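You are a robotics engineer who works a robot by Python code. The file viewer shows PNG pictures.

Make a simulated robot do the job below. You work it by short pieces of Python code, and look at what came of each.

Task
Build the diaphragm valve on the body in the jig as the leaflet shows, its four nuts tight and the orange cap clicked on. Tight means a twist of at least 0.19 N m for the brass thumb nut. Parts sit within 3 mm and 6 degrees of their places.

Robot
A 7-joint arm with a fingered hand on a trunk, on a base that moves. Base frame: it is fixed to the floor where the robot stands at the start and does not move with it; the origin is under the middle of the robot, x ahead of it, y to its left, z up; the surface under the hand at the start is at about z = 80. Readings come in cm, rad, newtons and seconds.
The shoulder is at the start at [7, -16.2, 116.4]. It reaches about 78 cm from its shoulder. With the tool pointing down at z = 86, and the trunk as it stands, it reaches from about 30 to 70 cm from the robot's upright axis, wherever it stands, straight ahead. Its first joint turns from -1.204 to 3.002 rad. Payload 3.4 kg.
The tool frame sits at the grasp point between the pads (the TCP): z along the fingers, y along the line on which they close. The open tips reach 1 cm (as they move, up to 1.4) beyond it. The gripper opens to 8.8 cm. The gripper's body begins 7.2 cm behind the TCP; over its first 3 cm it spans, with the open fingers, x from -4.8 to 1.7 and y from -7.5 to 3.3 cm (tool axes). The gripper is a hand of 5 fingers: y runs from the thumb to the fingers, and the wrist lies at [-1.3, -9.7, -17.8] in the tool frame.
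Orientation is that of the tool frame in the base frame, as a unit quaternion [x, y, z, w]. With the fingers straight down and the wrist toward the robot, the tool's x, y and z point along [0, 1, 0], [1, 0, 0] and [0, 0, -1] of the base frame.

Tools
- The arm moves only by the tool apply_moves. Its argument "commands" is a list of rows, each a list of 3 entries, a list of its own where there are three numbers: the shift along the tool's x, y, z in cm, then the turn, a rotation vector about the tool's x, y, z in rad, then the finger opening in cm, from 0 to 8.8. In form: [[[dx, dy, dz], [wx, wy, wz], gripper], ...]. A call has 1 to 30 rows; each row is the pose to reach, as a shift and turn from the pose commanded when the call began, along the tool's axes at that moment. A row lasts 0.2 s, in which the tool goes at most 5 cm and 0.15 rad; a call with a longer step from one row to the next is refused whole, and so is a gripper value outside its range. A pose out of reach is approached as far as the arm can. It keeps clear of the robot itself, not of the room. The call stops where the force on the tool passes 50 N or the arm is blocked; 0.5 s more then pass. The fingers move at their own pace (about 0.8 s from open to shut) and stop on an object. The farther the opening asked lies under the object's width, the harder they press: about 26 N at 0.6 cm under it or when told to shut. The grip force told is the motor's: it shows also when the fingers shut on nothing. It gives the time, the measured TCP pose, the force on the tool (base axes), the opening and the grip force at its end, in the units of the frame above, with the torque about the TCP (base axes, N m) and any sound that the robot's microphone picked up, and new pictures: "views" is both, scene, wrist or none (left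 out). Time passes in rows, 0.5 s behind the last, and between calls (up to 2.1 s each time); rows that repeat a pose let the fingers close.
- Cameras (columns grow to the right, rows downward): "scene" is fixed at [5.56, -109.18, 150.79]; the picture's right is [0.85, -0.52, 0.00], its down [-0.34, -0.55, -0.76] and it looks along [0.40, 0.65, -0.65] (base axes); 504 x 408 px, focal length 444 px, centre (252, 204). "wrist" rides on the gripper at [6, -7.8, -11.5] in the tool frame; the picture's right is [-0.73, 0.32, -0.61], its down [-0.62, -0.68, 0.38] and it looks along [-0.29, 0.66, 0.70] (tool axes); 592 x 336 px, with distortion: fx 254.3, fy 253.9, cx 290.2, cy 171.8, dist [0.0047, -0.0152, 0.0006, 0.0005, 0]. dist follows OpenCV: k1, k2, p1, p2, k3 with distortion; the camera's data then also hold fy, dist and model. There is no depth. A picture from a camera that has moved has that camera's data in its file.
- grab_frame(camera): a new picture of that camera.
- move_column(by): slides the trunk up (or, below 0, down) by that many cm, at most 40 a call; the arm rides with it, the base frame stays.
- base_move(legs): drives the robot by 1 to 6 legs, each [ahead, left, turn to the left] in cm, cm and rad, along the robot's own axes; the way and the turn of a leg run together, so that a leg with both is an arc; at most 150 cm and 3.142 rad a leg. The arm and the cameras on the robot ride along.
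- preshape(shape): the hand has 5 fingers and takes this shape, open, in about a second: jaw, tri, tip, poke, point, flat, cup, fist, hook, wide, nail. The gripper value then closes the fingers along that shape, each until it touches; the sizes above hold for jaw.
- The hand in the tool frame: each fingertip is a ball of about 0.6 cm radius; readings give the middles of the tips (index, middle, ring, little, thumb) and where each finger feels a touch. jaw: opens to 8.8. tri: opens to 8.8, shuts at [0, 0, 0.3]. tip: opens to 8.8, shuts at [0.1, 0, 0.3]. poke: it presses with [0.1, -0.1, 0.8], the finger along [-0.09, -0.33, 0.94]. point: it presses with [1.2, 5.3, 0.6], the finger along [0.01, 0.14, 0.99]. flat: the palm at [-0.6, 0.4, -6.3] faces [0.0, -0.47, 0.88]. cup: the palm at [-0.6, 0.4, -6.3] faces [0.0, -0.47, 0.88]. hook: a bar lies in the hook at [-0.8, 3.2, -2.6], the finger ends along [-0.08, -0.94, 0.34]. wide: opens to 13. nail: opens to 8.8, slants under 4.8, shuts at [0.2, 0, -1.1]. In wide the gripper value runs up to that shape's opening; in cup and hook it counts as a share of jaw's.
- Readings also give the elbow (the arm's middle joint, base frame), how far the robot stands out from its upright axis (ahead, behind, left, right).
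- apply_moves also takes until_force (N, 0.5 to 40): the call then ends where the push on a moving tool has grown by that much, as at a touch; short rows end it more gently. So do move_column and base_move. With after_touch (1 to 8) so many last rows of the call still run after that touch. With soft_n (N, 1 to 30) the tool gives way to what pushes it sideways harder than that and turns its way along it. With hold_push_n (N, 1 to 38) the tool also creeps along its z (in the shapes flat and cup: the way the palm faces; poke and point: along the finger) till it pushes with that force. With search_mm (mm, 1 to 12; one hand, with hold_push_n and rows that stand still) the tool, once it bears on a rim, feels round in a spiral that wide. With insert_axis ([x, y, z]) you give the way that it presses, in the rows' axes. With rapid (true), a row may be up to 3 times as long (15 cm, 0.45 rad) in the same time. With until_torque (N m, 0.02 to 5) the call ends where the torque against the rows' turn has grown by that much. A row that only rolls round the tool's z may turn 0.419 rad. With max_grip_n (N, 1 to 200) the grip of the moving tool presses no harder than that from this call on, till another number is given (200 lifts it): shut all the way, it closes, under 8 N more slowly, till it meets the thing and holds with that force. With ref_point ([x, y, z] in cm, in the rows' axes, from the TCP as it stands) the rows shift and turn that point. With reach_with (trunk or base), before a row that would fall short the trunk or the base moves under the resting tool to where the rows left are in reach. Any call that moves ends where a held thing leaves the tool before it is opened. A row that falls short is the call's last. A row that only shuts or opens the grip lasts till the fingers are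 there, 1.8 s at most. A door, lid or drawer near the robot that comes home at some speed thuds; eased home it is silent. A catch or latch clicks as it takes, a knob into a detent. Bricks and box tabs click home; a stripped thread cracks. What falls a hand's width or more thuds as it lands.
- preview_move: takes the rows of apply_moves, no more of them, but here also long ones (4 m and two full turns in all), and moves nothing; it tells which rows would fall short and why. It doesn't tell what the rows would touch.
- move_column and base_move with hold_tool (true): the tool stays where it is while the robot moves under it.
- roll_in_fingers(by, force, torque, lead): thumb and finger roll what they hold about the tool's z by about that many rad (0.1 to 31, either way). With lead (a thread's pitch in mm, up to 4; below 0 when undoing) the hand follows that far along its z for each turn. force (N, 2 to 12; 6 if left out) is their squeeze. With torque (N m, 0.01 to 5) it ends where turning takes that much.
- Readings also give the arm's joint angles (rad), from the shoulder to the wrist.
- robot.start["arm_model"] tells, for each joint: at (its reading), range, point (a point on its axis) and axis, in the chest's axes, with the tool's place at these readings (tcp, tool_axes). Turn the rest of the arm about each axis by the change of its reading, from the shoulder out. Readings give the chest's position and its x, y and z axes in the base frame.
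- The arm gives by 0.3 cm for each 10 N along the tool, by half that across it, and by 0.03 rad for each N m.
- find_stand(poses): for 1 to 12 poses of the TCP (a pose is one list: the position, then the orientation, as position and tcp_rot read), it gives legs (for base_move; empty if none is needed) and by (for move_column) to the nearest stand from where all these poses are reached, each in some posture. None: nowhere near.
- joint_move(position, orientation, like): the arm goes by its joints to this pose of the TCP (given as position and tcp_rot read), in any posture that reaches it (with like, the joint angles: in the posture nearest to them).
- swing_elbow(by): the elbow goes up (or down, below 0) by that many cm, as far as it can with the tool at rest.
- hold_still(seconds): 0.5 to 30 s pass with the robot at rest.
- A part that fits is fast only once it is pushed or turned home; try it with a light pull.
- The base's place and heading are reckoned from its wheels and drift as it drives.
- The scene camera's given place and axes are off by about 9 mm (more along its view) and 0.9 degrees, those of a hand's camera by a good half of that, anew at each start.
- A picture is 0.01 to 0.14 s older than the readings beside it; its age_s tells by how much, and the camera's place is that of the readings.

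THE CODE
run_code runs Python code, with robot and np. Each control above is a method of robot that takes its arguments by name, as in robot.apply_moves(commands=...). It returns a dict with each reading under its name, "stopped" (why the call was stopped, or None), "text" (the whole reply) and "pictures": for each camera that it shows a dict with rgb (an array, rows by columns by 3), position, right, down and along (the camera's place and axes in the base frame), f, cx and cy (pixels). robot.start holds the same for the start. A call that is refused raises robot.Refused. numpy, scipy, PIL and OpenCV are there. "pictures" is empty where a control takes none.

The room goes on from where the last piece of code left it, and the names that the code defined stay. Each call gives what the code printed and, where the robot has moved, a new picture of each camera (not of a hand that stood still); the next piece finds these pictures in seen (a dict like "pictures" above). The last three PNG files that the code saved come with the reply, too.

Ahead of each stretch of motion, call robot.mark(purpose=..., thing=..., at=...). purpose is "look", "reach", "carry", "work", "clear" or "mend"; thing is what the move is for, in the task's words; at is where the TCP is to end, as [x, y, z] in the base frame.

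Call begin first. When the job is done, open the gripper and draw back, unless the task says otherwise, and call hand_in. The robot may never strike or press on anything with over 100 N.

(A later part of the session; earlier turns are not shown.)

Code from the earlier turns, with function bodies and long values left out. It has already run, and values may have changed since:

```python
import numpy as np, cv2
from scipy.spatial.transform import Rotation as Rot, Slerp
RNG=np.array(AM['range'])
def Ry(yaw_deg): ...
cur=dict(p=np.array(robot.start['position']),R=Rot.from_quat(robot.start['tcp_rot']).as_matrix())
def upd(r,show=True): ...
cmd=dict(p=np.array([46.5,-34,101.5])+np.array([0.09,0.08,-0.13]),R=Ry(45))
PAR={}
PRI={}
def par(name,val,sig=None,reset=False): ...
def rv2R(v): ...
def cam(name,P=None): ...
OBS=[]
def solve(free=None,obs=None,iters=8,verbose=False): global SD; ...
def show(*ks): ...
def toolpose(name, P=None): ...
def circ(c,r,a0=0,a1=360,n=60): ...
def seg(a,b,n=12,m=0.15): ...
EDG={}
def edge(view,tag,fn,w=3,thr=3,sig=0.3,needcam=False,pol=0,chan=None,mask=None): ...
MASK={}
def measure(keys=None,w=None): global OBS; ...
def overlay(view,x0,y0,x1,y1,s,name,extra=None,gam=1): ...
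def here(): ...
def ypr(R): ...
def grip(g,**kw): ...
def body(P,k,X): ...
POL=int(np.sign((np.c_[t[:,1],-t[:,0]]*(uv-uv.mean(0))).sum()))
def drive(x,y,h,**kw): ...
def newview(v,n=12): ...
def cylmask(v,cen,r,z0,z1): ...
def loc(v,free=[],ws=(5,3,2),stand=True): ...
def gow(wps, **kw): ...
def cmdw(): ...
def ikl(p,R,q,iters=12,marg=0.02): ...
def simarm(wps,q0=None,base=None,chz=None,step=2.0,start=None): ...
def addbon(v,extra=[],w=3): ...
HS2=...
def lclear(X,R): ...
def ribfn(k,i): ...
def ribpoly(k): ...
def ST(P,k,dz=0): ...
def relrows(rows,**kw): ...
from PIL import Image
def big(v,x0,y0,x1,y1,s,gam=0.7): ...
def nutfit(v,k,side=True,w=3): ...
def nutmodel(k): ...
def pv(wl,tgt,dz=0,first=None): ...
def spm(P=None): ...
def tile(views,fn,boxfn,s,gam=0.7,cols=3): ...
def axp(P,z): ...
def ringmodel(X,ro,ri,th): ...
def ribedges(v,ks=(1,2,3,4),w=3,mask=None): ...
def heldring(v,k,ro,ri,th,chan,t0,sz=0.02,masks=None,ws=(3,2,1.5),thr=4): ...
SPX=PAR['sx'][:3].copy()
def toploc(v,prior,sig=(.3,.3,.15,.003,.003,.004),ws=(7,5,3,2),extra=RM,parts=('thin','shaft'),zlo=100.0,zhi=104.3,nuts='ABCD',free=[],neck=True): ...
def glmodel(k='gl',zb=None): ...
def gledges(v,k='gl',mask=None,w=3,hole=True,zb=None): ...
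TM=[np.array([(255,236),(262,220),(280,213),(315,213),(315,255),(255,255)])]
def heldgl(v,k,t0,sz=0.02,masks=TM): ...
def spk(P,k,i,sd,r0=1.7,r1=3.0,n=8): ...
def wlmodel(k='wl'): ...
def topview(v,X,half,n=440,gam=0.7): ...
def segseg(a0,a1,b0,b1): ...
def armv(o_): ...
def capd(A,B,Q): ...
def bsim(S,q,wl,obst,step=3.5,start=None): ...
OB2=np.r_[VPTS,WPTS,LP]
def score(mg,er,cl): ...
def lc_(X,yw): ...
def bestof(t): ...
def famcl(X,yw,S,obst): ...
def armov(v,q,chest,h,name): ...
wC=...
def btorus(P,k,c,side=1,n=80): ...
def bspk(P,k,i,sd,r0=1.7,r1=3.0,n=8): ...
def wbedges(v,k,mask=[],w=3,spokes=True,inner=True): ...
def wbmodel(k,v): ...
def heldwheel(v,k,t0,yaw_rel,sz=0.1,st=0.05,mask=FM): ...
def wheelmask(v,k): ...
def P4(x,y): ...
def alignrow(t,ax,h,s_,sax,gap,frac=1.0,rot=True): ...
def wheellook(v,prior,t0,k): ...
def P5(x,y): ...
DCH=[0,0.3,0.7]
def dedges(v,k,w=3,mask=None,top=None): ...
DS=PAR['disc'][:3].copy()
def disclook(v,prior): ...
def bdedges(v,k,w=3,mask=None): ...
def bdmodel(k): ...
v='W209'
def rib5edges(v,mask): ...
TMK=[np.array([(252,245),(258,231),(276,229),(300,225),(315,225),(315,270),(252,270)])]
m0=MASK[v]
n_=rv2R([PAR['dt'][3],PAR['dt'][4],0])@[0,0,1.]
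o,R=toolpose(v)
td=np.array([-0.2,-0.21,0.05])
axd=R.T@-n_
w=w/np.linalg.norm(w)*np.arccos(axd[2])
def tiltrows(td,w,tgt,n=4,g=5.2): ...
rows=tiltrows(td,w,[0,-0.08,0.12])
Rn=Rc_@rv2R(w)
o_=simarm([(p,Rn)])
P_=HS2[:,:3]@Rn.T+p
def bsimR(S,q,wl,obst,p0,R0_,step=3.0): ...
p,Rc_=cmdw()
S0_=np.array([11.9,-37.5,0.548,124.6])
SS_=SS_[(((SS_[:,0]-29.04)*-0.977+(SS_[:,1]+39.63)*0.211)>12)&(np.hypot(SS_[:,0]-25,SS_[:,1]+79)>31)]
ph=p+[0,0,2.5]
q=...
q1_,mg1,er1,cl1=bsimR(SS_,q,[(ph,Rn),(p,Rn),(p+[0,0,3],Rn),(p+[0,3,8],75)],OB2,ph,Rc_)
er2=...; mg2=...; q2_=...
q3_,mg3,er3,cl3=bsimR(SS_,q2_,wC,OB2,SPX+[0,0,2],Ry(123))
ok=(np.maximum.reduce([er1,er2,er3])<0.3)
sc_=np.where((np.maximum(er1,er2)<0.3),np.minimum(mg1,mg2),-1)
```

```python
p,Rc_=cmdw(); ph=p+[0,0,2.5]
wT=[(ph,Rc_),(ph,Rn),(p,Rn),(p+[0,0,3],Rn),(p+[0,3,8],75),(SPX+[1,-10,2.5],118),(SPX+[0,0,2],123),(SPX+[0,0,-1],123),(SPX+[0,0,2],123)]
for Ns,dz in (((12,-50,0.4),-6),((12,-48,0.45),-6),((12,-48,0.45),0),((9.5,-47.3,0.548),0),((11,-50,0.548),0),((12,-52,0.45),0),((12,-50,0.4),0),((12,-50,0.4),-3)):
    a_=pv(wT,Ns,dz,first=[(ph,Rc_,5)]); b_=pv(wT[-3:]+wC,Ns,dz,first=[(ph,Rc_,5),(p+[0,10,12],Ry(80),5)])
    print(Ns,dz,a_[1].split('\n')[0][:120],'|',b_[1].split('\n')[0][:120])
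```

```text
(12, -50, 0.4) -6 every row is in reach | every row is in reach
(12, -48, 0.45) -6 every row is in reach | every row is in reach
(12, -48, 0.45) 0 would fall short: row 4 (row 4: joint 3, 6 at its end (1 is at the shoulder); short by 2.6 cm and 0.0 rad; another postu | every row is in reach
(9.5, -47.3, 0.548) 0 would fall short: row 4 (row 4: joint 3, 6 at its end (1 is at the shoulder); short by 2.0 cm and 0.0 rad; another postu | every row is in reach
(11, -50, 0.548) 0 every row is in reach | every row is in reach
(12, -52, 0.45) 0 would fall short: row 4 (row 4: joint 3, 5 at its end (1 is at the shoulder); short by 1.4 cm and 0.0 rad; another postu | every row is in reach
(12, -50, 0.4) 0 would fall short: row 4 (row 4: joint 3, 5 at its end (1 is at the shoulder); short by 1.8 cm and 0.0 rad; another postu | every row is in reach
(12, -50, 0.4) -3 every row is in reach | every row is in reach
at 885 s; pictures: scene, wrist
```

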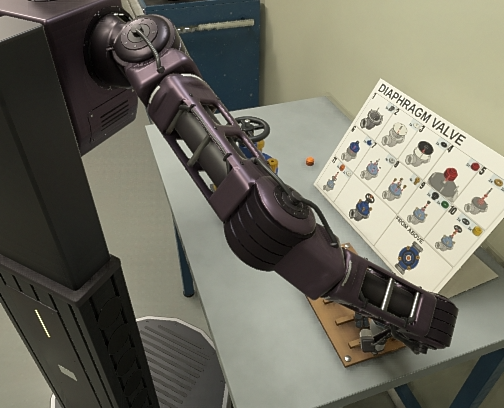

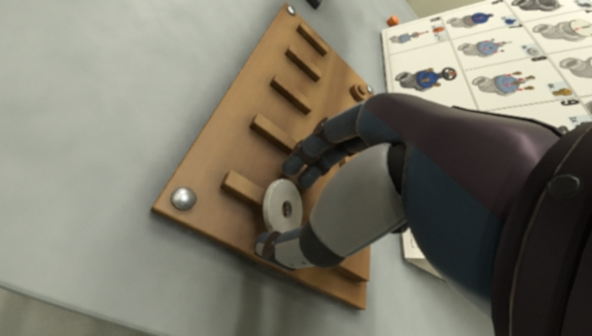

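```python
print(pv(wT,(11,-48,0.48),-6,first=[(ph,Rc_,5)])[1][:60])
robot.mark(purpose='mend',thing='white disc',at=[47.0,-81.5,82.1])
r=relrows([[[0,-0.1,0],[0,0,0],5.0],[[0,-0.15,-1.2],[0,0,0],5.3],[[0,-0.15,-2.6],[0,0,0],5.4]])
Rkeep=cmd['R'].copy()
r=drive(11,-48,0.48,hold_tool=True)
r=upd(robot.move_column(by=-6.0,hold_tool=True)); cmd['p'],cmd['R']=here(); print(r['text'])
newview('W210',32); v='W210'
overlay(v,130,30,400,290,4,'a.png',extra=bdmodel('dt')+[ribpoly(i) for i in (1,2,3,4,5)],gam=0.7)
```

```text
every row is in reach
fingertips at the last pose, as now be
t 886.4 p [46.89, -81.55, 84.48] ypr [70.55  0.13  0.09] F [-0.3, -0.3, 0.2] M [-0.03, 0.01, 0.02] g 5.24 0.0 stop None
    joints allow a turn about the tool's z of : [1.92, -0.349]
t 889.3 p [46.9, -81.53, 84.5] ypr [70.3   0.13  0.09] F [-0.9, -0.5, 0.5] M [0.0, -0.01, 0.01] g 5.27 0.0 stop None
   base [11.31, -47.91, 0.475]
t 890.9 p [46.97, -81.57, 84.67] ypr [70.3   0.13  0.09] F [0.3, -1.1, 0.6] M [0.02, 0.04, 0.0] g 5.27 0.0 stop None
time: 890.9
position: [46.97, -81.57, 84.67]
tcp_rot: [0.171, 0.985, -0.001, -0.001]
wrist_force: [0.3, -1.1, 0.6]
moment: [0.02, 0.04, 0.0]
grip_width: 5.27
grasp_force: 0.0
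shape: tri
fingertips: [[0.7, 3.31, 0.29], [-0.77, 3.27, 0.28], [-2.14, -0.61, -4.7], [-2.98, -0.65, -5.21], [0.01, -3.5, 0.17]]
joint angles: [1.656, 2.225, -2.155, 1.765, 2.15, -0.932, -1.564]
elbow: [21.81, -89.63, 115.33]
trunk travel left (down, up): [-66.9, 27.1]
robot x, y, heading: [11.31, -47.9, 0.475]
stands out: [26.1, 26.1, 26.1, 59.8]
chest position: [11.08, -48.22, 118.37]
chest axes: [[0.8869, 0.462, 0.0009], [-0.462, 0.8869, 0.0025], [0.0004, -0.0027, 1.0]]
at 891 s; pictures: scene, wrist, a.png
```

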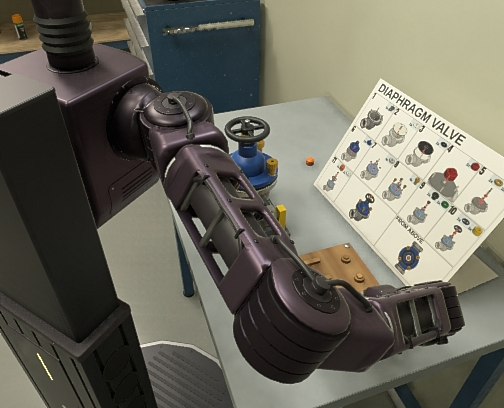

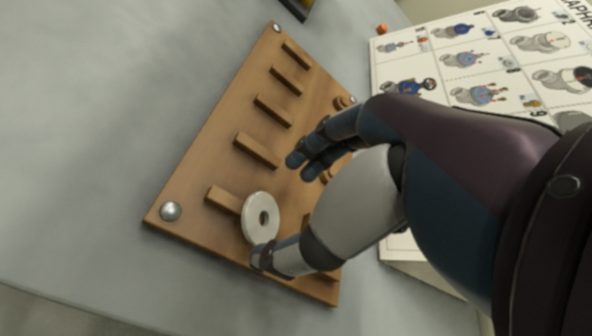

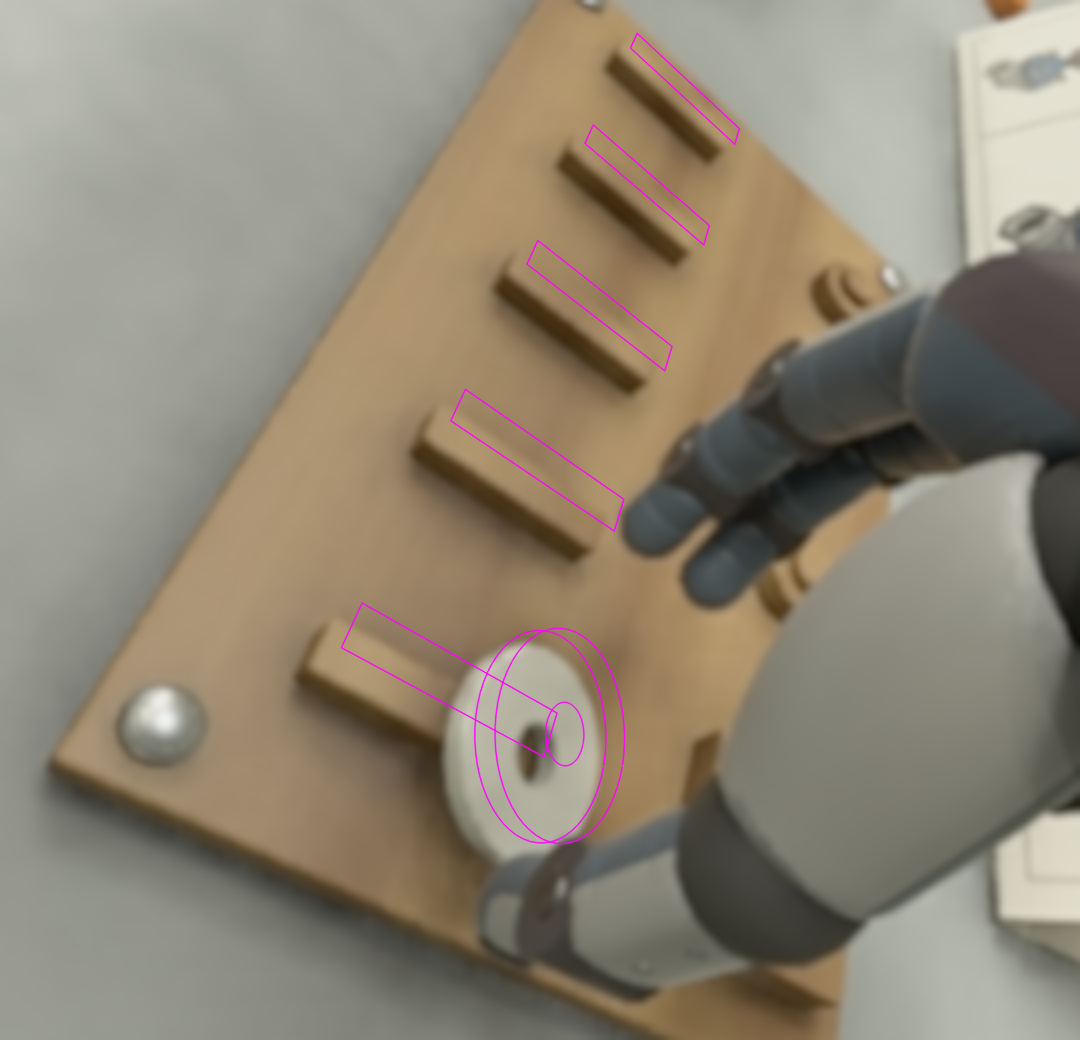

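```python
v='W210'
PAR['st10'][:2]+=[0.4,0.45]; PRI['st10']=(PAR['st10'].copy(),np.array([.5,.5,.005]))
PRI['v_'+v]=(np.array([0,0,0.12,-0.004,-0.002,0]),np.array([.03,.03,.12,.003,.003,.001])); PAR['v_'+v][:]=PRI['v_'+v][0]
def dlook(v,free=[],stand=False,ws=(4,2,1.5),mask=TMK):
    ribedges(v,mask=mask); rib5edges(v,[]); m0=MASK[v]; MASK[v]=mask+[m0[0]]; bdedges(v,'dt'); loc(v,stand=stand,ws=ws,free=free); MASK[v]=m0
    o,R=toolpose(v); n_=rv2R([PAR['dt'][3],PAR['dt'][4],0])@[0,0,1.]; t=R.T@(PAR['dt'][:3]-o); a=R.T@-n_; print('disc top',t.round(3),'axis',a.round(3),ypr(R))
    overlay(v,130,30,400,290,4,'a.png',extra=bdmodel('dt')+[ribpoly(i) for i in (1,2,3,4,5)],gam=0.7); return t,a
td,axd=dlook(v,stand=True)
w=np.cross([0,0,1.],axd); w=w/np.linalg.norm(w)*np.arccos(axd[2]); print(w)
rows=tiltrows(td,w,[0,-0.08,1.1],n=4,g=5.2)[1:]; print(robot.preview_move(commands=rows)['text'][:60])
r=relrows(rows)
newview('W211',32); v='W211'
PRI['v_'+v]=(PAR['v_W210'].copy(),np.array([.2,.2,.15,.003,.003,.003])); PAR['v_'+v][:]=PAR['v_W210']
td,axd=dlook(v,ws=(5,3,2))
PRI['dt']=(PAR['dt'].copy(),np.array([.3,.3,.3,.1,.1,1e-4]))
solve(free=['dt','v_W209','v_W210','v_W211'],obs=[o_ for o_ in OBS if o_['view'] in('W209','W210','W211')]); show('dt','v_W209','v_W210','v_W211')
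td,axd=dlook(v,ws=(1.5,))
```

```text
fit: n 146 median|r| 0.119
fit: n 160 median|r| 0.108
fit: n 158 median|r| 0.098
v_W210 [-0.0008  0.0001  0.206  -0.0043 -0.002   0.0002] +- [0.03  0.03  0.042 0.001 0.002 0.001]
st10 [-0.3066  0.2661 -0.0055] +- [0.076 0.035 0.001]
disc top [-0.185 -0.148  2.573] axis [ 0.373 -0.006  0.928] [69.85  0.25 -0.07]
[ 0.00598849  0.38199038 -0.        ]
every row is in reach
fingertips at the last pose, as now be
t 892.2 p [47.43, -81.91, 82.91] ypr [70.28  0.56 22.02] F [0.4, 0.6, -1.4] M [-0.01, 0.0, 0.0] g 5.17 0.1 stop None
    joints allow a turn about the tool's z of : [1.047, -0.349]
fit: n 155 median|r| 0.2
fit: n 143 median|r| 0.128
fit: n 140 median|r| 0.114
v_W211 [ 0.1132  0.0405  0.1023 -0.0038 -0.0038 -0.0018] +- [0.035 0.016 0.035 0.001 0.002 0.001]
disc top [ 0.024 -0.043  1.039] axis [-0.     0.003  1.   ] [69.89  0.79 21.82]
fit: n 444 median|r| 0.117
dt [ 46.634 -81.552  82.224   0.124   0.361  -0.   ] +- [0.013 0.016 0.027 0.004 0.003 0.   ]
v_W209 [ 0.4029  0.3675  0.106  -0.0049 -0.0024  0.003 ] +- [0.023 0.015 0.04  0.001 0.002 0.001]
v_W210 [ 0.0034  0.0061  0.1926 -0.0041 -0.0022  0.0004] +- [0.023 0.016 0.047 0.001 0.002 0.001]
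v_W211 [ 0.1384  0.0425  0.1035 -0.0038 -0.0032 -0.0011] +- [0.041 0.018 0.041 0.001 0.003 0.001]
fit: n 145 median|r| 0.144
v_W211 [ 0.1418  0.0455  0.0996 -0.0038 -0.0031 -0.0009] +- [0.035 0.016 0.034 0.001 0.002 0.001]
disc top [ 0.011 -0.024  1.068] axis [0.    0.006 1.   ] [69.94  0.81 21.86]
at 892 s; pictures: scene, wrist, a.png
```

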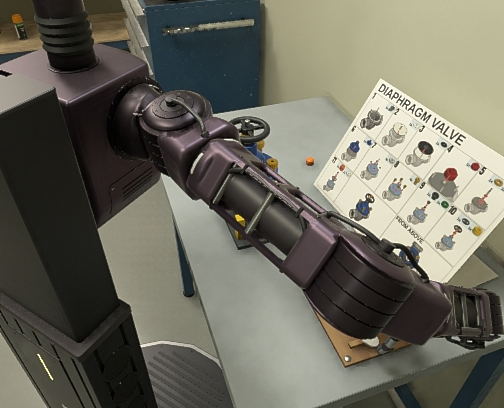

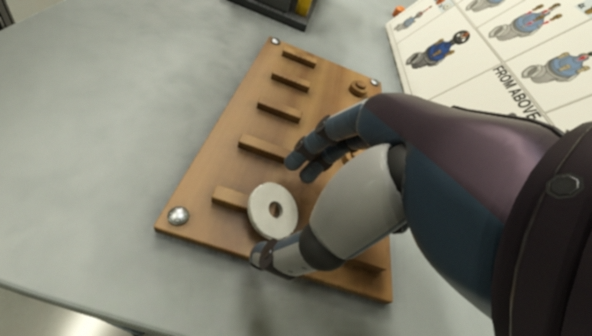

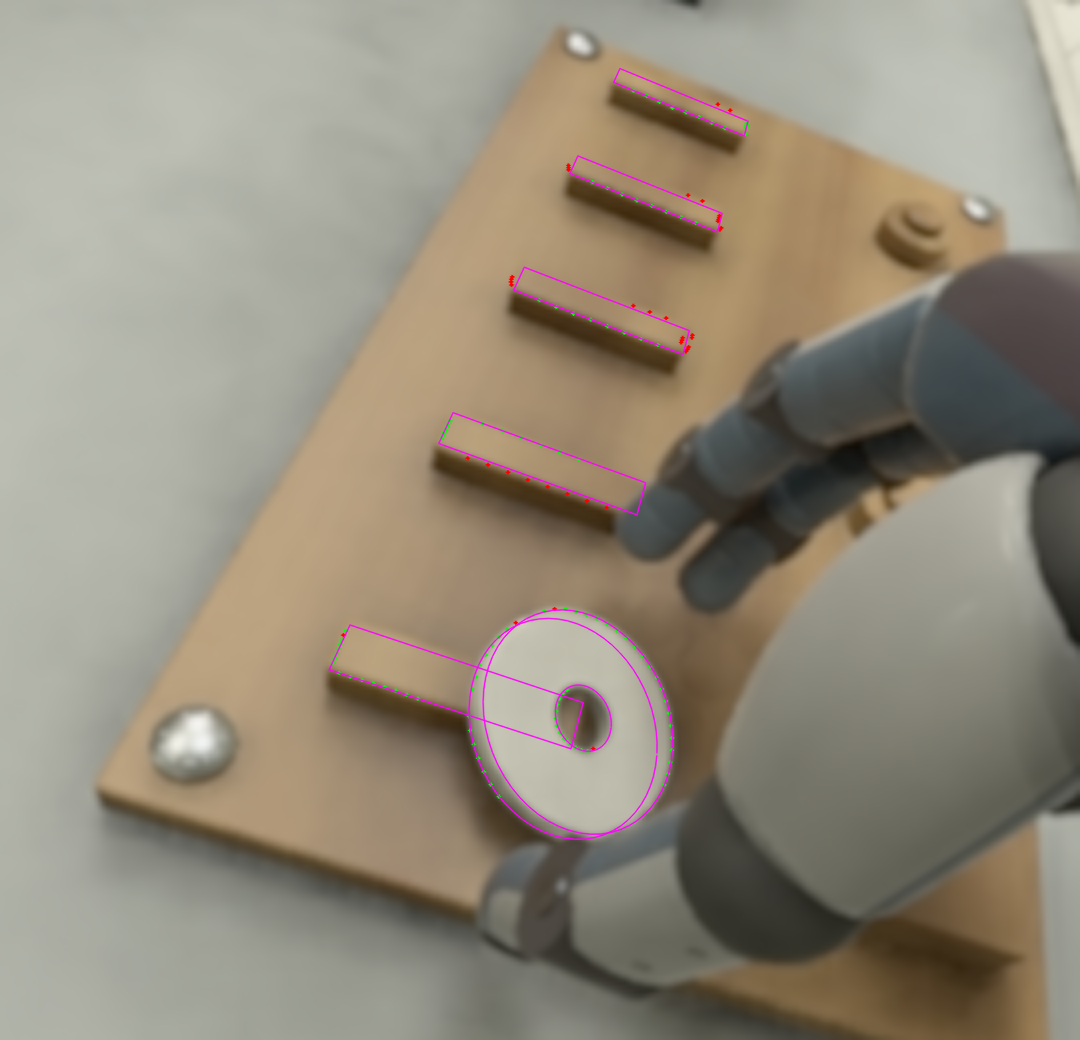

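```python
r=relrows([[[0.0,0.0,0.6],[0,0,0],5.2],[[0.0,0.0,1.0],[0,0,0],4.9]],until_force=3)
newview('W212',32); v='W212'
PRI['v_'+v]=(PAR['v_W211'].copy(),np.array([.12,.12,.1,.002,.002,.002])); PAR['v_'+v][:]=PAR['v_W211']
td,axd=dlook(v,ws=(4,2,1.5)); print(r['fingertips'])
```

```text
t 893.1 p [47.17, -81.72, 82.08] ypr [70.28  0.56 22.02] F [0.4, -0.1, 0.2] M [0.01, 0.0, 0.02] g 4.81 0.1 stop None
    touch : [None, [-1.07, 2.94, 1.02], None, None, None]
    joints allow a turn about the tool's z of : [1.047, -0.524]
fit: n 138 median|r| 0.139
fit: n 142 median|r| 0.174
fit: n 145 median|r| 0.166
v_W212 [ 0.0714  0.0873  0.1918 -0.0029 -0.0026 -0.0007] +- [0.024 0.014 0.029 0.001 0.002 0.001]
disc top [ 0.007 -0.103  0.123] axis [0.003 0.005 1.   ] [69.96  0.75 21.69]
[[0.72, 2.96, 0.3], [-0.71, 2.98, 0.28], [-2.04, -0.61, -4.62], [-2.98, -0.65, -5.21], [-0.03, -3.06, 0.22]]
at 893 s; pictures: scene, wrist, a.png
```

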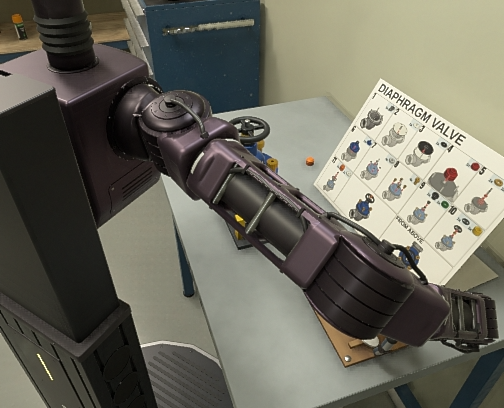

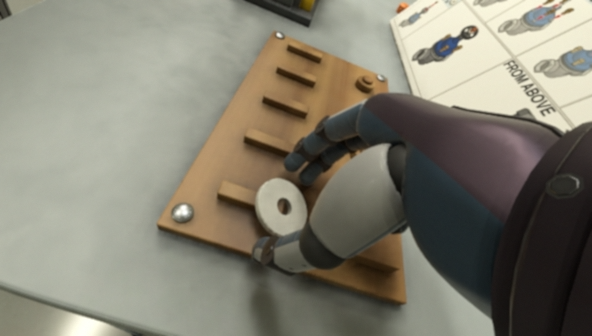

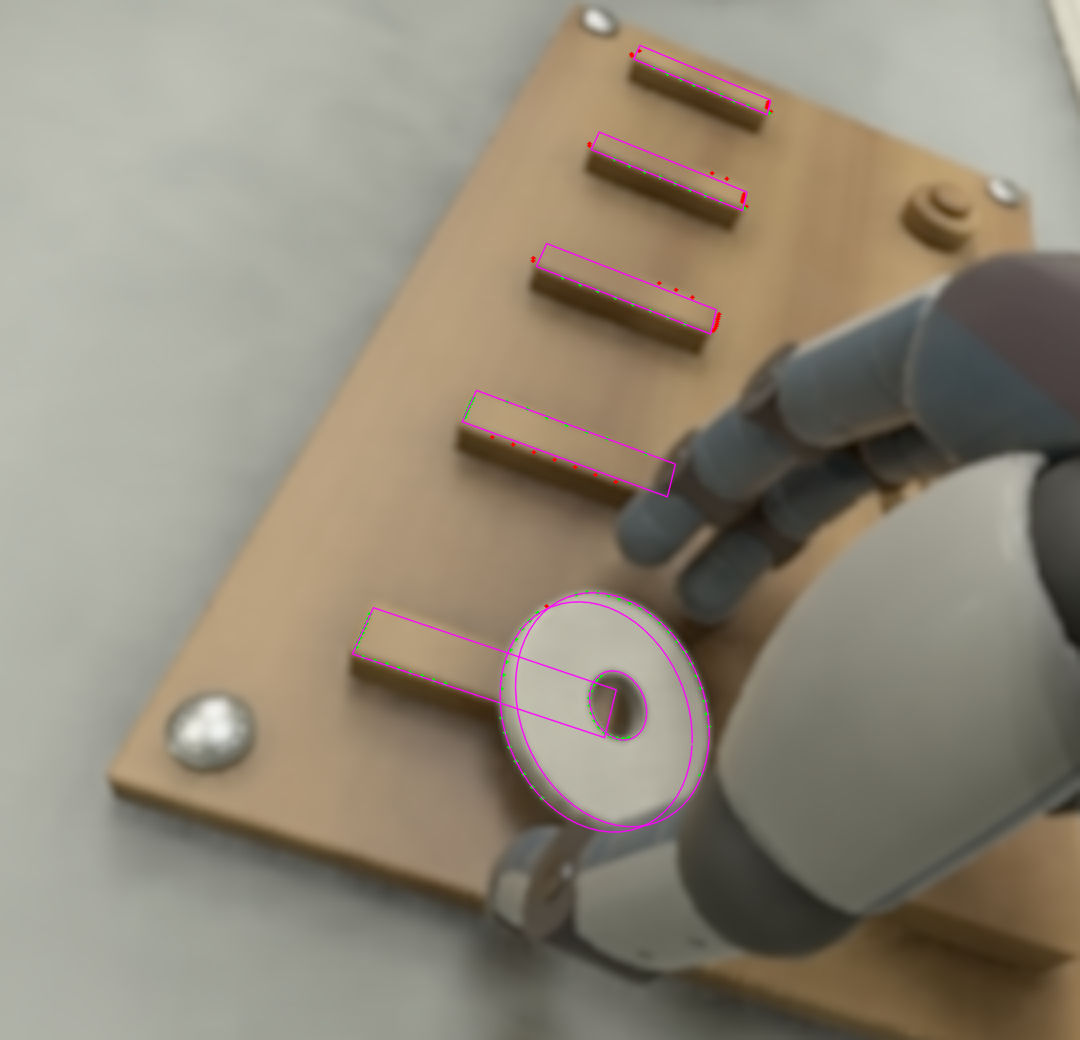

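```python
r=relrows([[[0.03,-0.03,0.0],[0,0,-0.08],4.8],[[0.04,-0.05,0.10],[0,0,-0.157],4.7]],until_force=3)
newview('W213',32); v='W213'
PRI['v_'+v]=(PAR['v_W212'].copy(),np.array([.12,.12,.1,.002,.002,.002])); PAR['v_'+v][:]=PAR['v_W212']
td,axd=dlook(v,ws=(4,2,1.5)); print(r['fingertips'])
```

```text
t 894.1 p [47.08, -81.75, 81.98] ypr [78.68 -2.99 21.61] F [-0.3, -0.2, 0.5] M [-0.02, 0.02, 0.03] g 4.67 0.1 stop None
    joints allow a turn about the tool's z of : [1.047, -0.349]
fit: n 132 median|r| 0.22
fit: n 108 median|r| 0.161
fit: n 114 median|r| 0.155
v_W213 [ 0.0557  0.0622  0.1371 -0.0042 -0.0036 -0.0014] +- [0.024 0.016 0.033 0.001 0.002 0.001]
disc top [-0.025 -0.087 -0.015] axis [0.006 0.    1.   ] [78.27 -2.86 21.39]
[[0.72, 2.96, 0.3], [-0.71, 2.88, 0.29], [-2.04, -0.67, -4.64], [-2.98, -0.65, -5.21], [-0.03, -3.06, 0.22]]
at 894 s; pictures: scene, wrist, a.png
```

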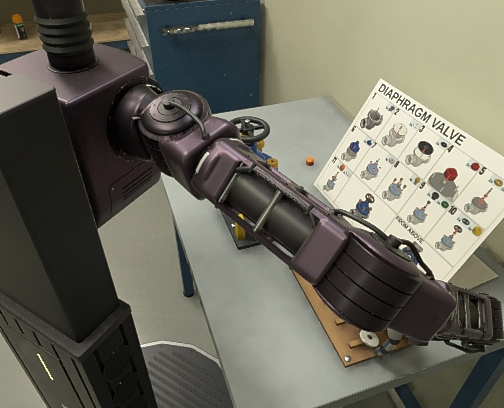

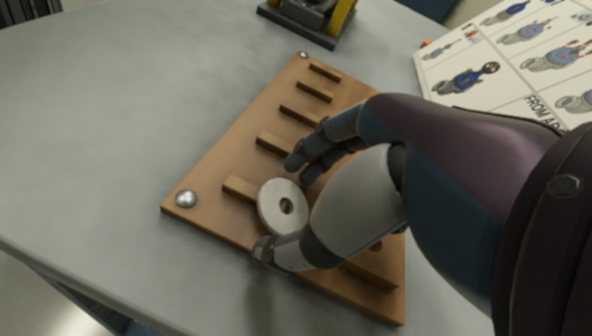

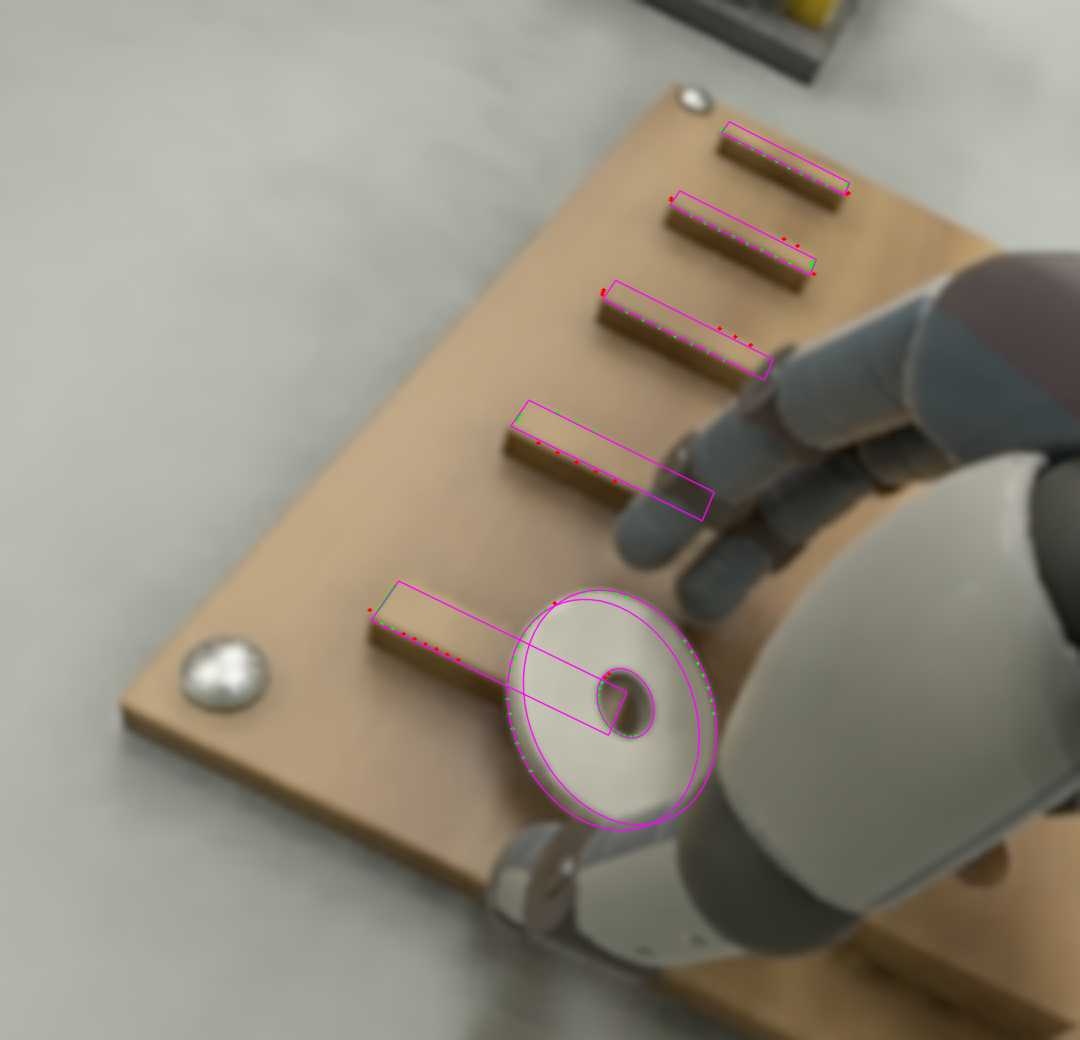

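```python
r=grip(0,max_grip_n=2); print(r['fingertips'])
def helddisc(v,k,t0,sz=0.03,st=0.1,ax0=None,mask=None):
    o,R=toolpose(v); X=o+R@np.array(t0,float); n0=-(R@(ax0 if ax0 is not None else np.array([0,0,1.]))); w0=np.cross([0,0,1.],n0); w0=w0/max(np.linalg.norm(w0),1e-9)*np.arccos(min(n0[2],1))
    par(k,[*X,w0[0],w0[1],0],[.3,.3,sz,st,st,1e-4],reset=True)
    m0=MASK[v]; MASK[v]=mask or TM; bdedges(v,k)
    for w in (4,2,1.5): measure(lambda q:q[0]==v and q[1].startswith(k+'_'),w=w); solve(free=[k])
    MASK[v]=m0; t=R.T@(PAR[k][:3]-o); ax=R.T@(rv2R([PAR[k][3],PAR[k][4],0])@[0,0,-1.]); print('disc top',t.round(3),'axis',ax.round(3),'sd',SD[k].round(3)); return t,ax
newview('W214',32); v='W214'; PAR['v_'+v][:]=PAR['v_W213']
th,axh=helddisc(v,'hd',td)
overlay(v,240,165,330,255,11,'a.png',extra=bdmodel('hd'),gam=0.7)
```

```text
t 895.6 p [47.07, -81.76, 81.97] ypr [78.68 -2.99 21.61] F [-0.4, -0.2, 1.6] M [0.03, -0.04, -0.01] g 2.77 2.0 stop None
    mean force : [0.18, 0.01, 0.49]
    touch : [[0.52, 1.45, 0.41], [-0.92, 1.8, 0.68], None, None, [-0.15, -1.74, 0.28]]
    joints allow a turn about the tool's z of : [1.047, -0.349]
[[0.85, 1.99, 0.4], [-0.74, 1.96, 0.35], [-2.03, -0.61, -4.93], [-3.14, -0.69, -5.37], [-0.07, -2.34, 0.25]]
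fit: n 40 median|r| 0.16
fit: n 40 median|r| 0.142
fit: n 41 median|r| 0.138
disc top [-0.016 -0.085 -0.021] axis [ 0.003 -0.02   1.   ] sd [0.006 0.023 0.028 0.011 0.009 0.   ]
at 896 s; pictures: scene, wrist, a.png
```

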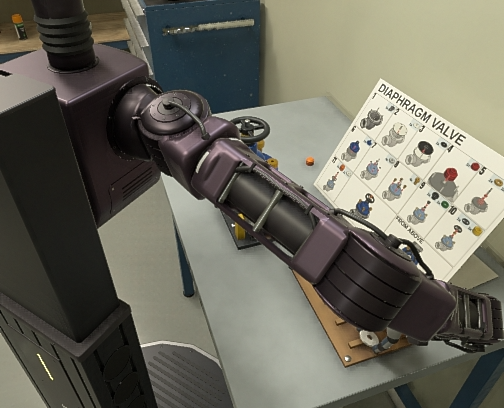

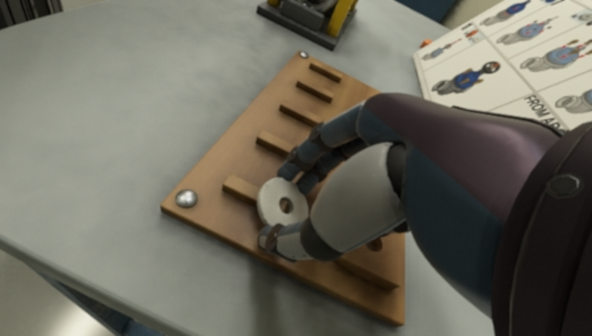

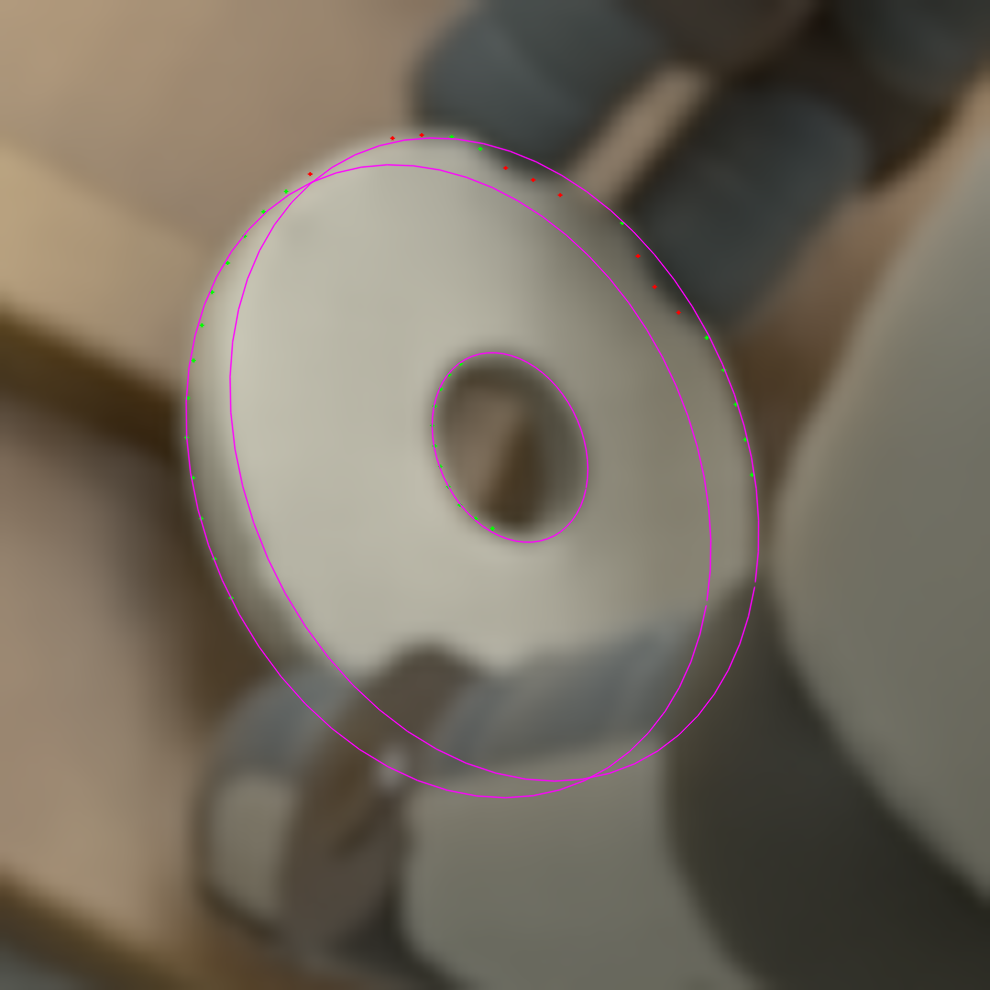

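```python
robot.mark(purpose='carry',thing='white disc',at=[46.9,-39.7,103.8])
up_=cmd['R'].T@np.array([0.15,-0.05,1.0])
r=relrows([[[float(x) for x in up_*z],[0,0,0],0] for z in (0.25,0.7,1.5)]); print(r['fingertips'])
newview('W215',32); v='W215'; PAR['v_'+v][:]=PAR['v_W213']
th2,axh=helddisc(v,'hd2',th)
overlay(v,240,165,330,255,11,'a.png',extra=bdmodel('hd2'),gam=0.7)
```

```text
t 896.8 p [47.21, -81.92, 83.45] ypr [78.78 -3.   21.74] F [-1.0, -0.8, -0.8] M [-0.02, 0.02, -0.02] g 2.83 2.4 stop None
    touch : [[0.49, 1.5, 0.38], [-0.51, 1.61, 0.36], None, None, [-0.23, -1.82, 0.35]]
    joints allow a turn about the tool's z of : [1.222, -0.175]
[[0.85, 1.99, 0.4], [-0.69, 2.04, 0.34], [-2.05, -0.51, -4.87], [-3.14, -0.69, -5.37], [-0.07, -2.34, 0.25]]
fit: n 40 median|r| 0.222
fit: n 36 median|r| 0.163
fit: n 38 median|r| 0.17
disc top [-0.008 -0.111 -0.028] axis [-0.02  -0.017  1.   ] sd [0.006 0.023 0.028 0.011 0.01  0.   ]
at 897 s; pictures: scene, wrist, a.png
```

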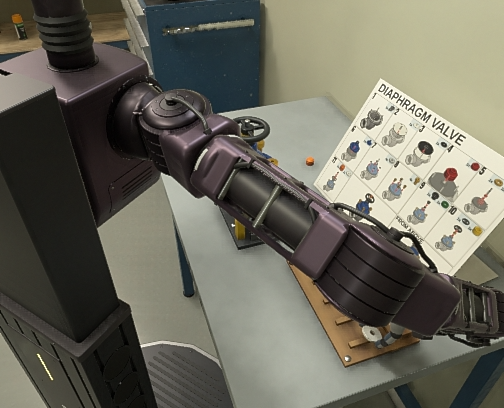

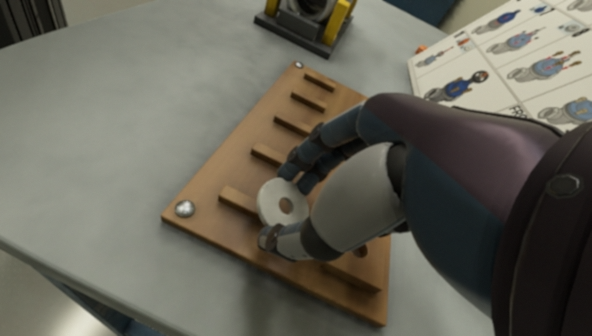

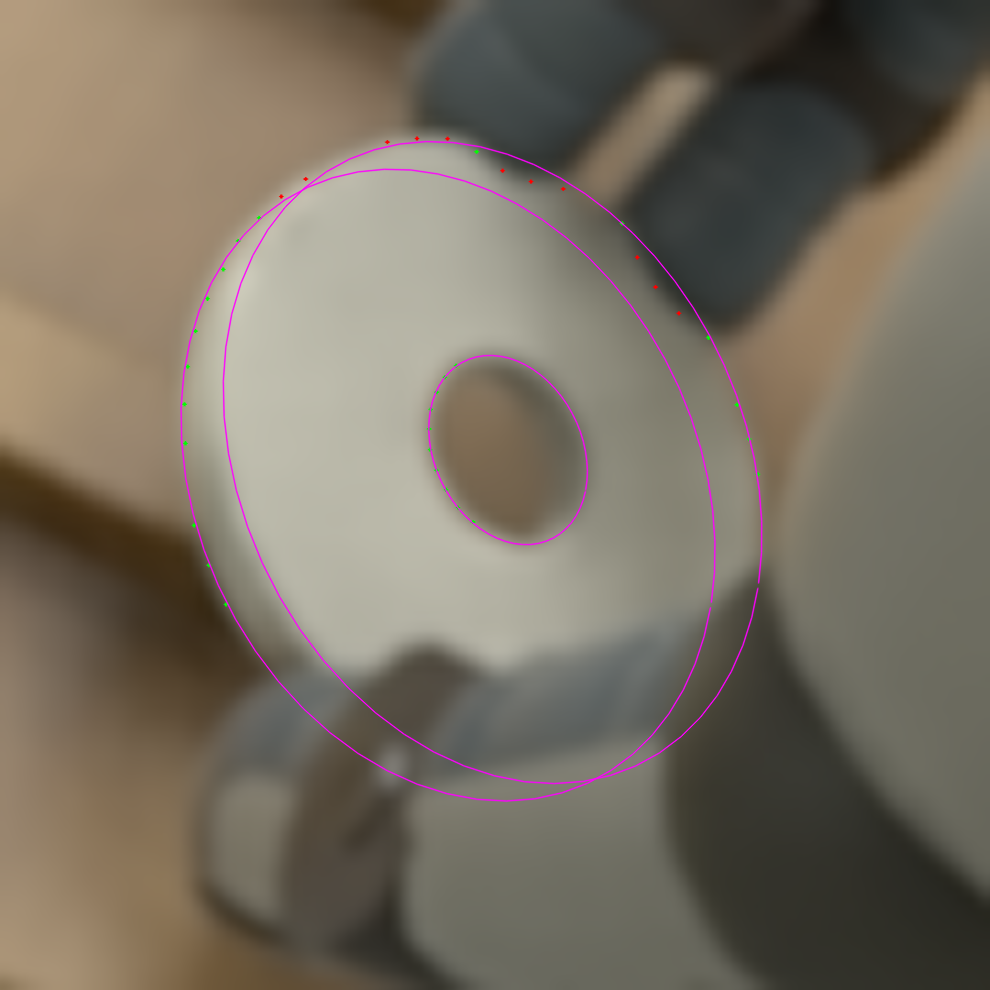

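```python
p,R=cmdw()
tgt_=SPX-Ry(123)@th2+[0,0,0.41+1.2]+[0,0,0.08]
Rm_=Rot.from_matrix(R.T@Ry(82)).as_rotvec()
wp=[(p+[0,0.3,2.5],R@rv2R(Rm_*0.4),0),(p+[0.3,4,8],Ry(82),0),(tgt_+[1.5,-12,0.6],Ry(116),0),(tgt_+[0,-2,0.7],Ry(123),0),(tgt_,Ry(123),0)]
o_=simarm([(w_[0],w_[1]) for w_ in wp]); print(armv(o_))
r=gow(wp,v=2.8,w=0.1,rnd=2.5); print(r['fingertips'])
newview('W216',32); v='W216'
overlay(v,110,120,380,336,4,'a.png',extra=wbmodel('wo',v)+spm()[:1]+sum([nutmodel('n'+q)[:2] for q in 'ABCD'],[]),gam=0.6)
```

```text
{'fore': np.float64(21.7), 'elb': np.float64(31.2), 'wristflange': np.float64(27.7), 'err': np.float64(0.0), 'marg': np.float64(0.15)}
t 902.1 p [46.68, -39.6, 106.2] ypr [123.46  -0.08  -0.14] F [0.0, -0.1, -0.3] M [0.0, 0.06, 0.0] g 2.82 1.8 stop None
    touch : [[0.58, 1.49, 0.36], [-0.62, 1.52, 0.34], None, None, [-0.21, -1.81, 0.31]]
    joints allow a turn about the tool's z of : [0.698, -1.745]
[[0.85, 1.99, 0.4], [-0.69, 2.04, 0.34], [-2.05, -0.51, -4.87], [-3.14, -0.69, -5.37], [-0.07, -2.34, 0.25]]
at 902 s; pictures: scene, wrist, a.png
```

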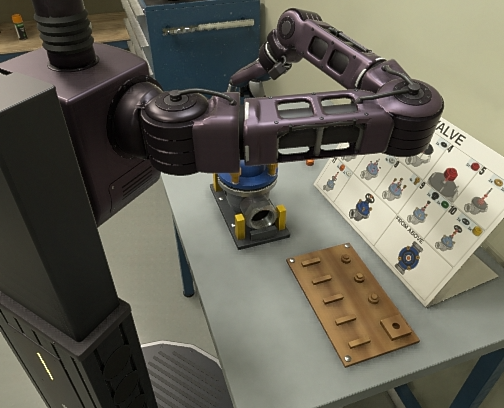

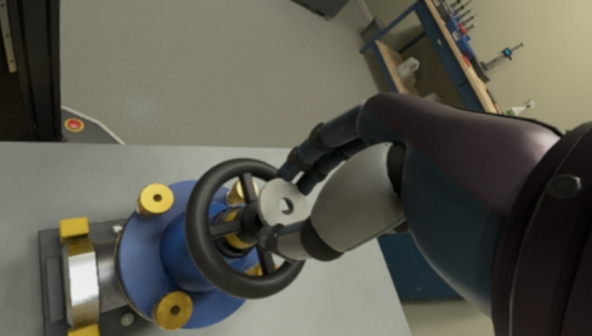

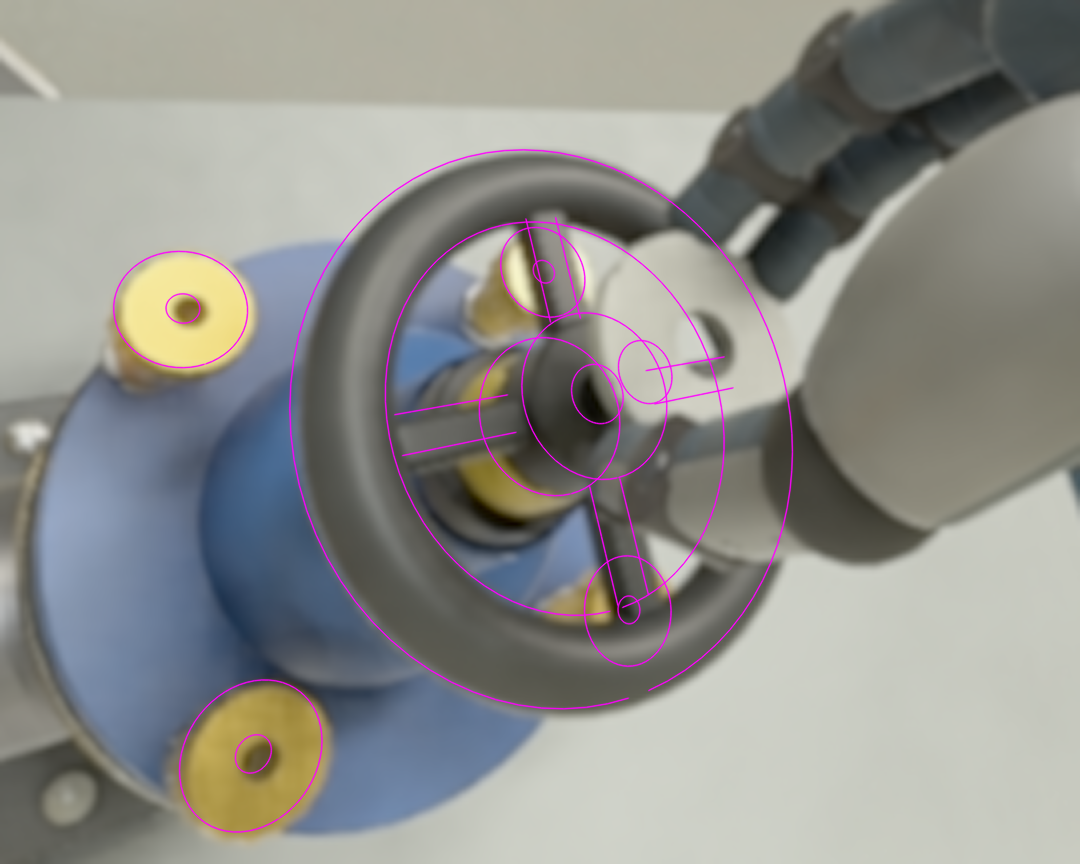

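```python
SP2=np.array([46.50,-39.57,104.56])
Image.fromarray(tile(['W204','W205','W206'],lambda:[circ(SP2,0.5,0,359),circ(SP2*[1,1,0]+[0,0,103.3],0.5,0,359)],lambda v:(272,180,322,225),9,gam=0.55)).save('b.png')
DM_=[np.array([(254,205),(258,180),(280,172),(300,180),(312,205),(312,245),(255,245)])]
def wholoc(v,prior,sig=(.3,.3,.15,.003,.003,.004),ws=(5,3,2,1.5),extra=DM_,nuts='CD'):
    PRI['v_'+v]=(np.array(prior,float).copy(),np.array(sig)); PAR['v_'+v][:]=PRI['v_'+v][0]
    wbedges(v,'wo',mask=extra,spokes=False,inner=False); EDG[(v,'wo_h')]['thr']=999
    for k in nuts: nutfit(v,'n'+k,0)
    for w in ws[:2]: measure(lambda k:k[0]==v,w=w); solve(free=['v_'+v])
    WM=wheelmask(v,'wo')
    addbon(v,[cylmask(v,ST(PAR,k),1.5,92.9,96.5) for k in 'ABCD']+WM+extra)
    for k in nuts:
        for sfx in ('_i','_f','_n'): EDG[(v,'n'+k+sfx)]['mask']=WM+extra
    wbedges(v,'wo',mask=extra,spokes=False,inner=True); EDG[(v,'wo_h')]['thr']=999
    loc(v,stand=False,ws=ws[2:]); return toolpose(v)
v='W216'; o,R=wholoc(v,[0,0,0,0,0,0])
s_=R.T@(SP2-o); sax=R.T@[0,0,-1.]; print(s_,sax,ypr(R))
th3,axh=helddisc(v,'hd3',th2)
overlay(v,110,120,380,336,4,'a.png',extra=wbmodel('wo',v)+[circ(SP2,0.5,0,359)]+bdmodel('hd3')+sum([nutmodel('n'+q)[:2] for q in 'CD'],[]),gam=0.6)
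```

```text
fit: n 170 median|r| 0.133
fit: n 168 median|r| 0.09
fit: n 236 median|r| 0.146
fit: n 230 median|r| 0.139
v_W216 [-0.0494 -0.0542 -0.1543  0.0002  0.0037  0.0022] +- [0.017 0.018 0.012 0.001 0.001 0.001]
[-0.08447464 -0.22458568  1.40727812] [-0.00022692 -0.00372751  0.99999303] [123.22  -0.21   0.01]
fit: n 30 median|r| 0.76
fit: n 29 median|r| 0.462
fit: n 28 median|r| 0.525
disc top [-0.135 -0.062 -0.026] axis [ 0.083 -0.091  0.992] sd [0.012 0.028 0.03  0.009 0.02  0.   ]
at 902 s; pictures: t.png, b.png, a.png
```

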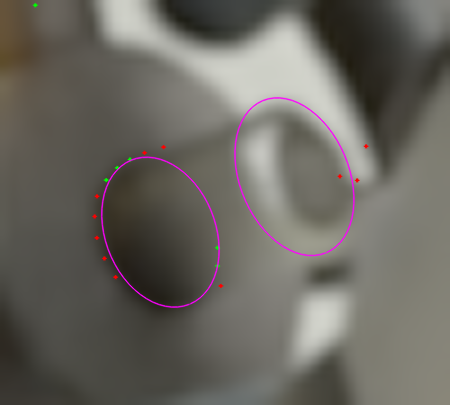

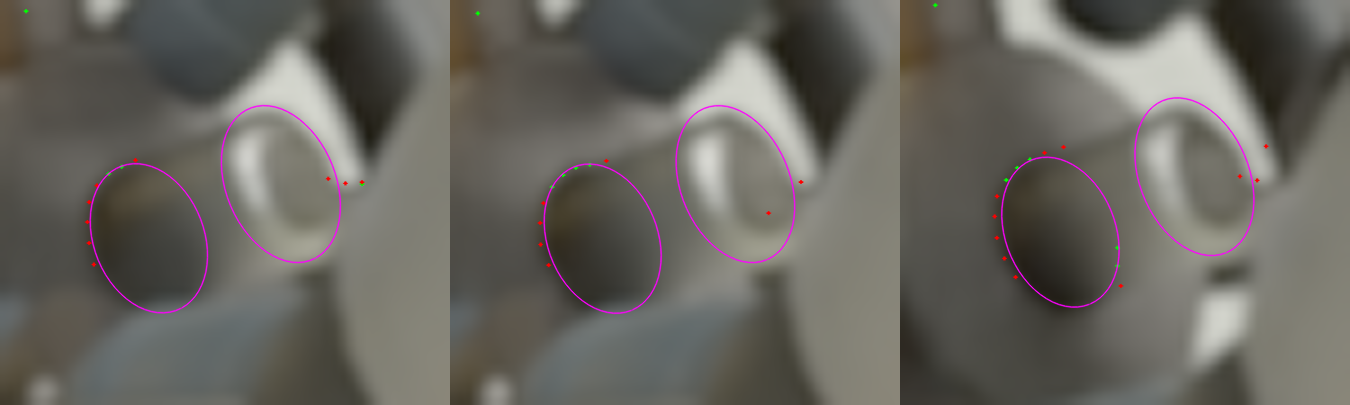

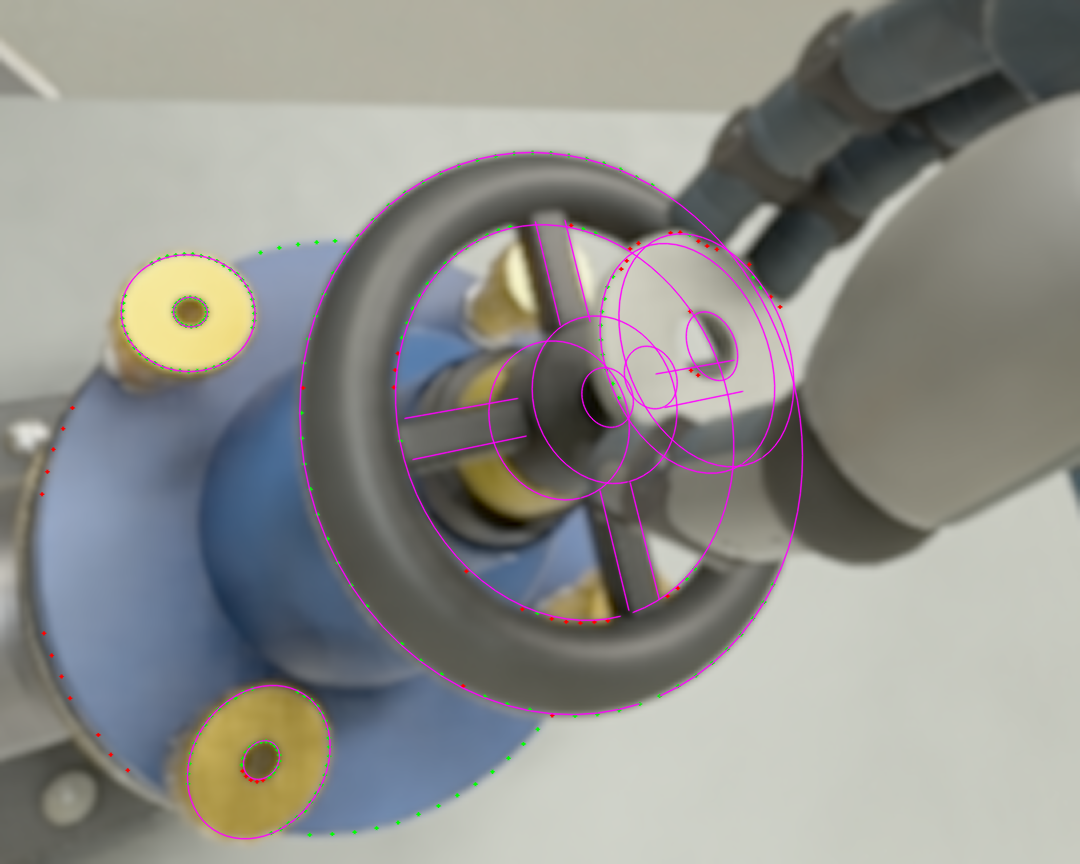

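```python
o,R=toolpose('W216'); o5,R5=toolpose('W215')
def putdisc(k,o,R,t,ax):
    n0=-(R@ax); w0=np.cross([0,0,1.],n0); w0=w0/max(np.linalg.norm(w0),1e-9)*np.arccos(min(n0[2],1)); PAR[k][:]=[*(o+R@t),w0[0],w0[1],0]
axm=np.array([-0.01,-0.018,1.]); putdisc('hd3',o,R,th2,axm)
OBS[:]=[o_ for o_ in OBS if not (o_['view']=='W216' and o_['tag'].startswith('hd3'))]
overlay('W216',250,168,320,238,9,'t.png',extra=bdmodel('hd3'),gam=1.3); a_=np.array(Image.open('t.png'))
Image.fromarray(np.vstack([np.hstack([big('W215',250,168,320,238,9,1.0),big('W216',250,168,320,238,9,1.3)]),np.hstack([a_*0,a_])])).save('a.png')
```

```text
at 902 s; pictures: t.png, a.png
```

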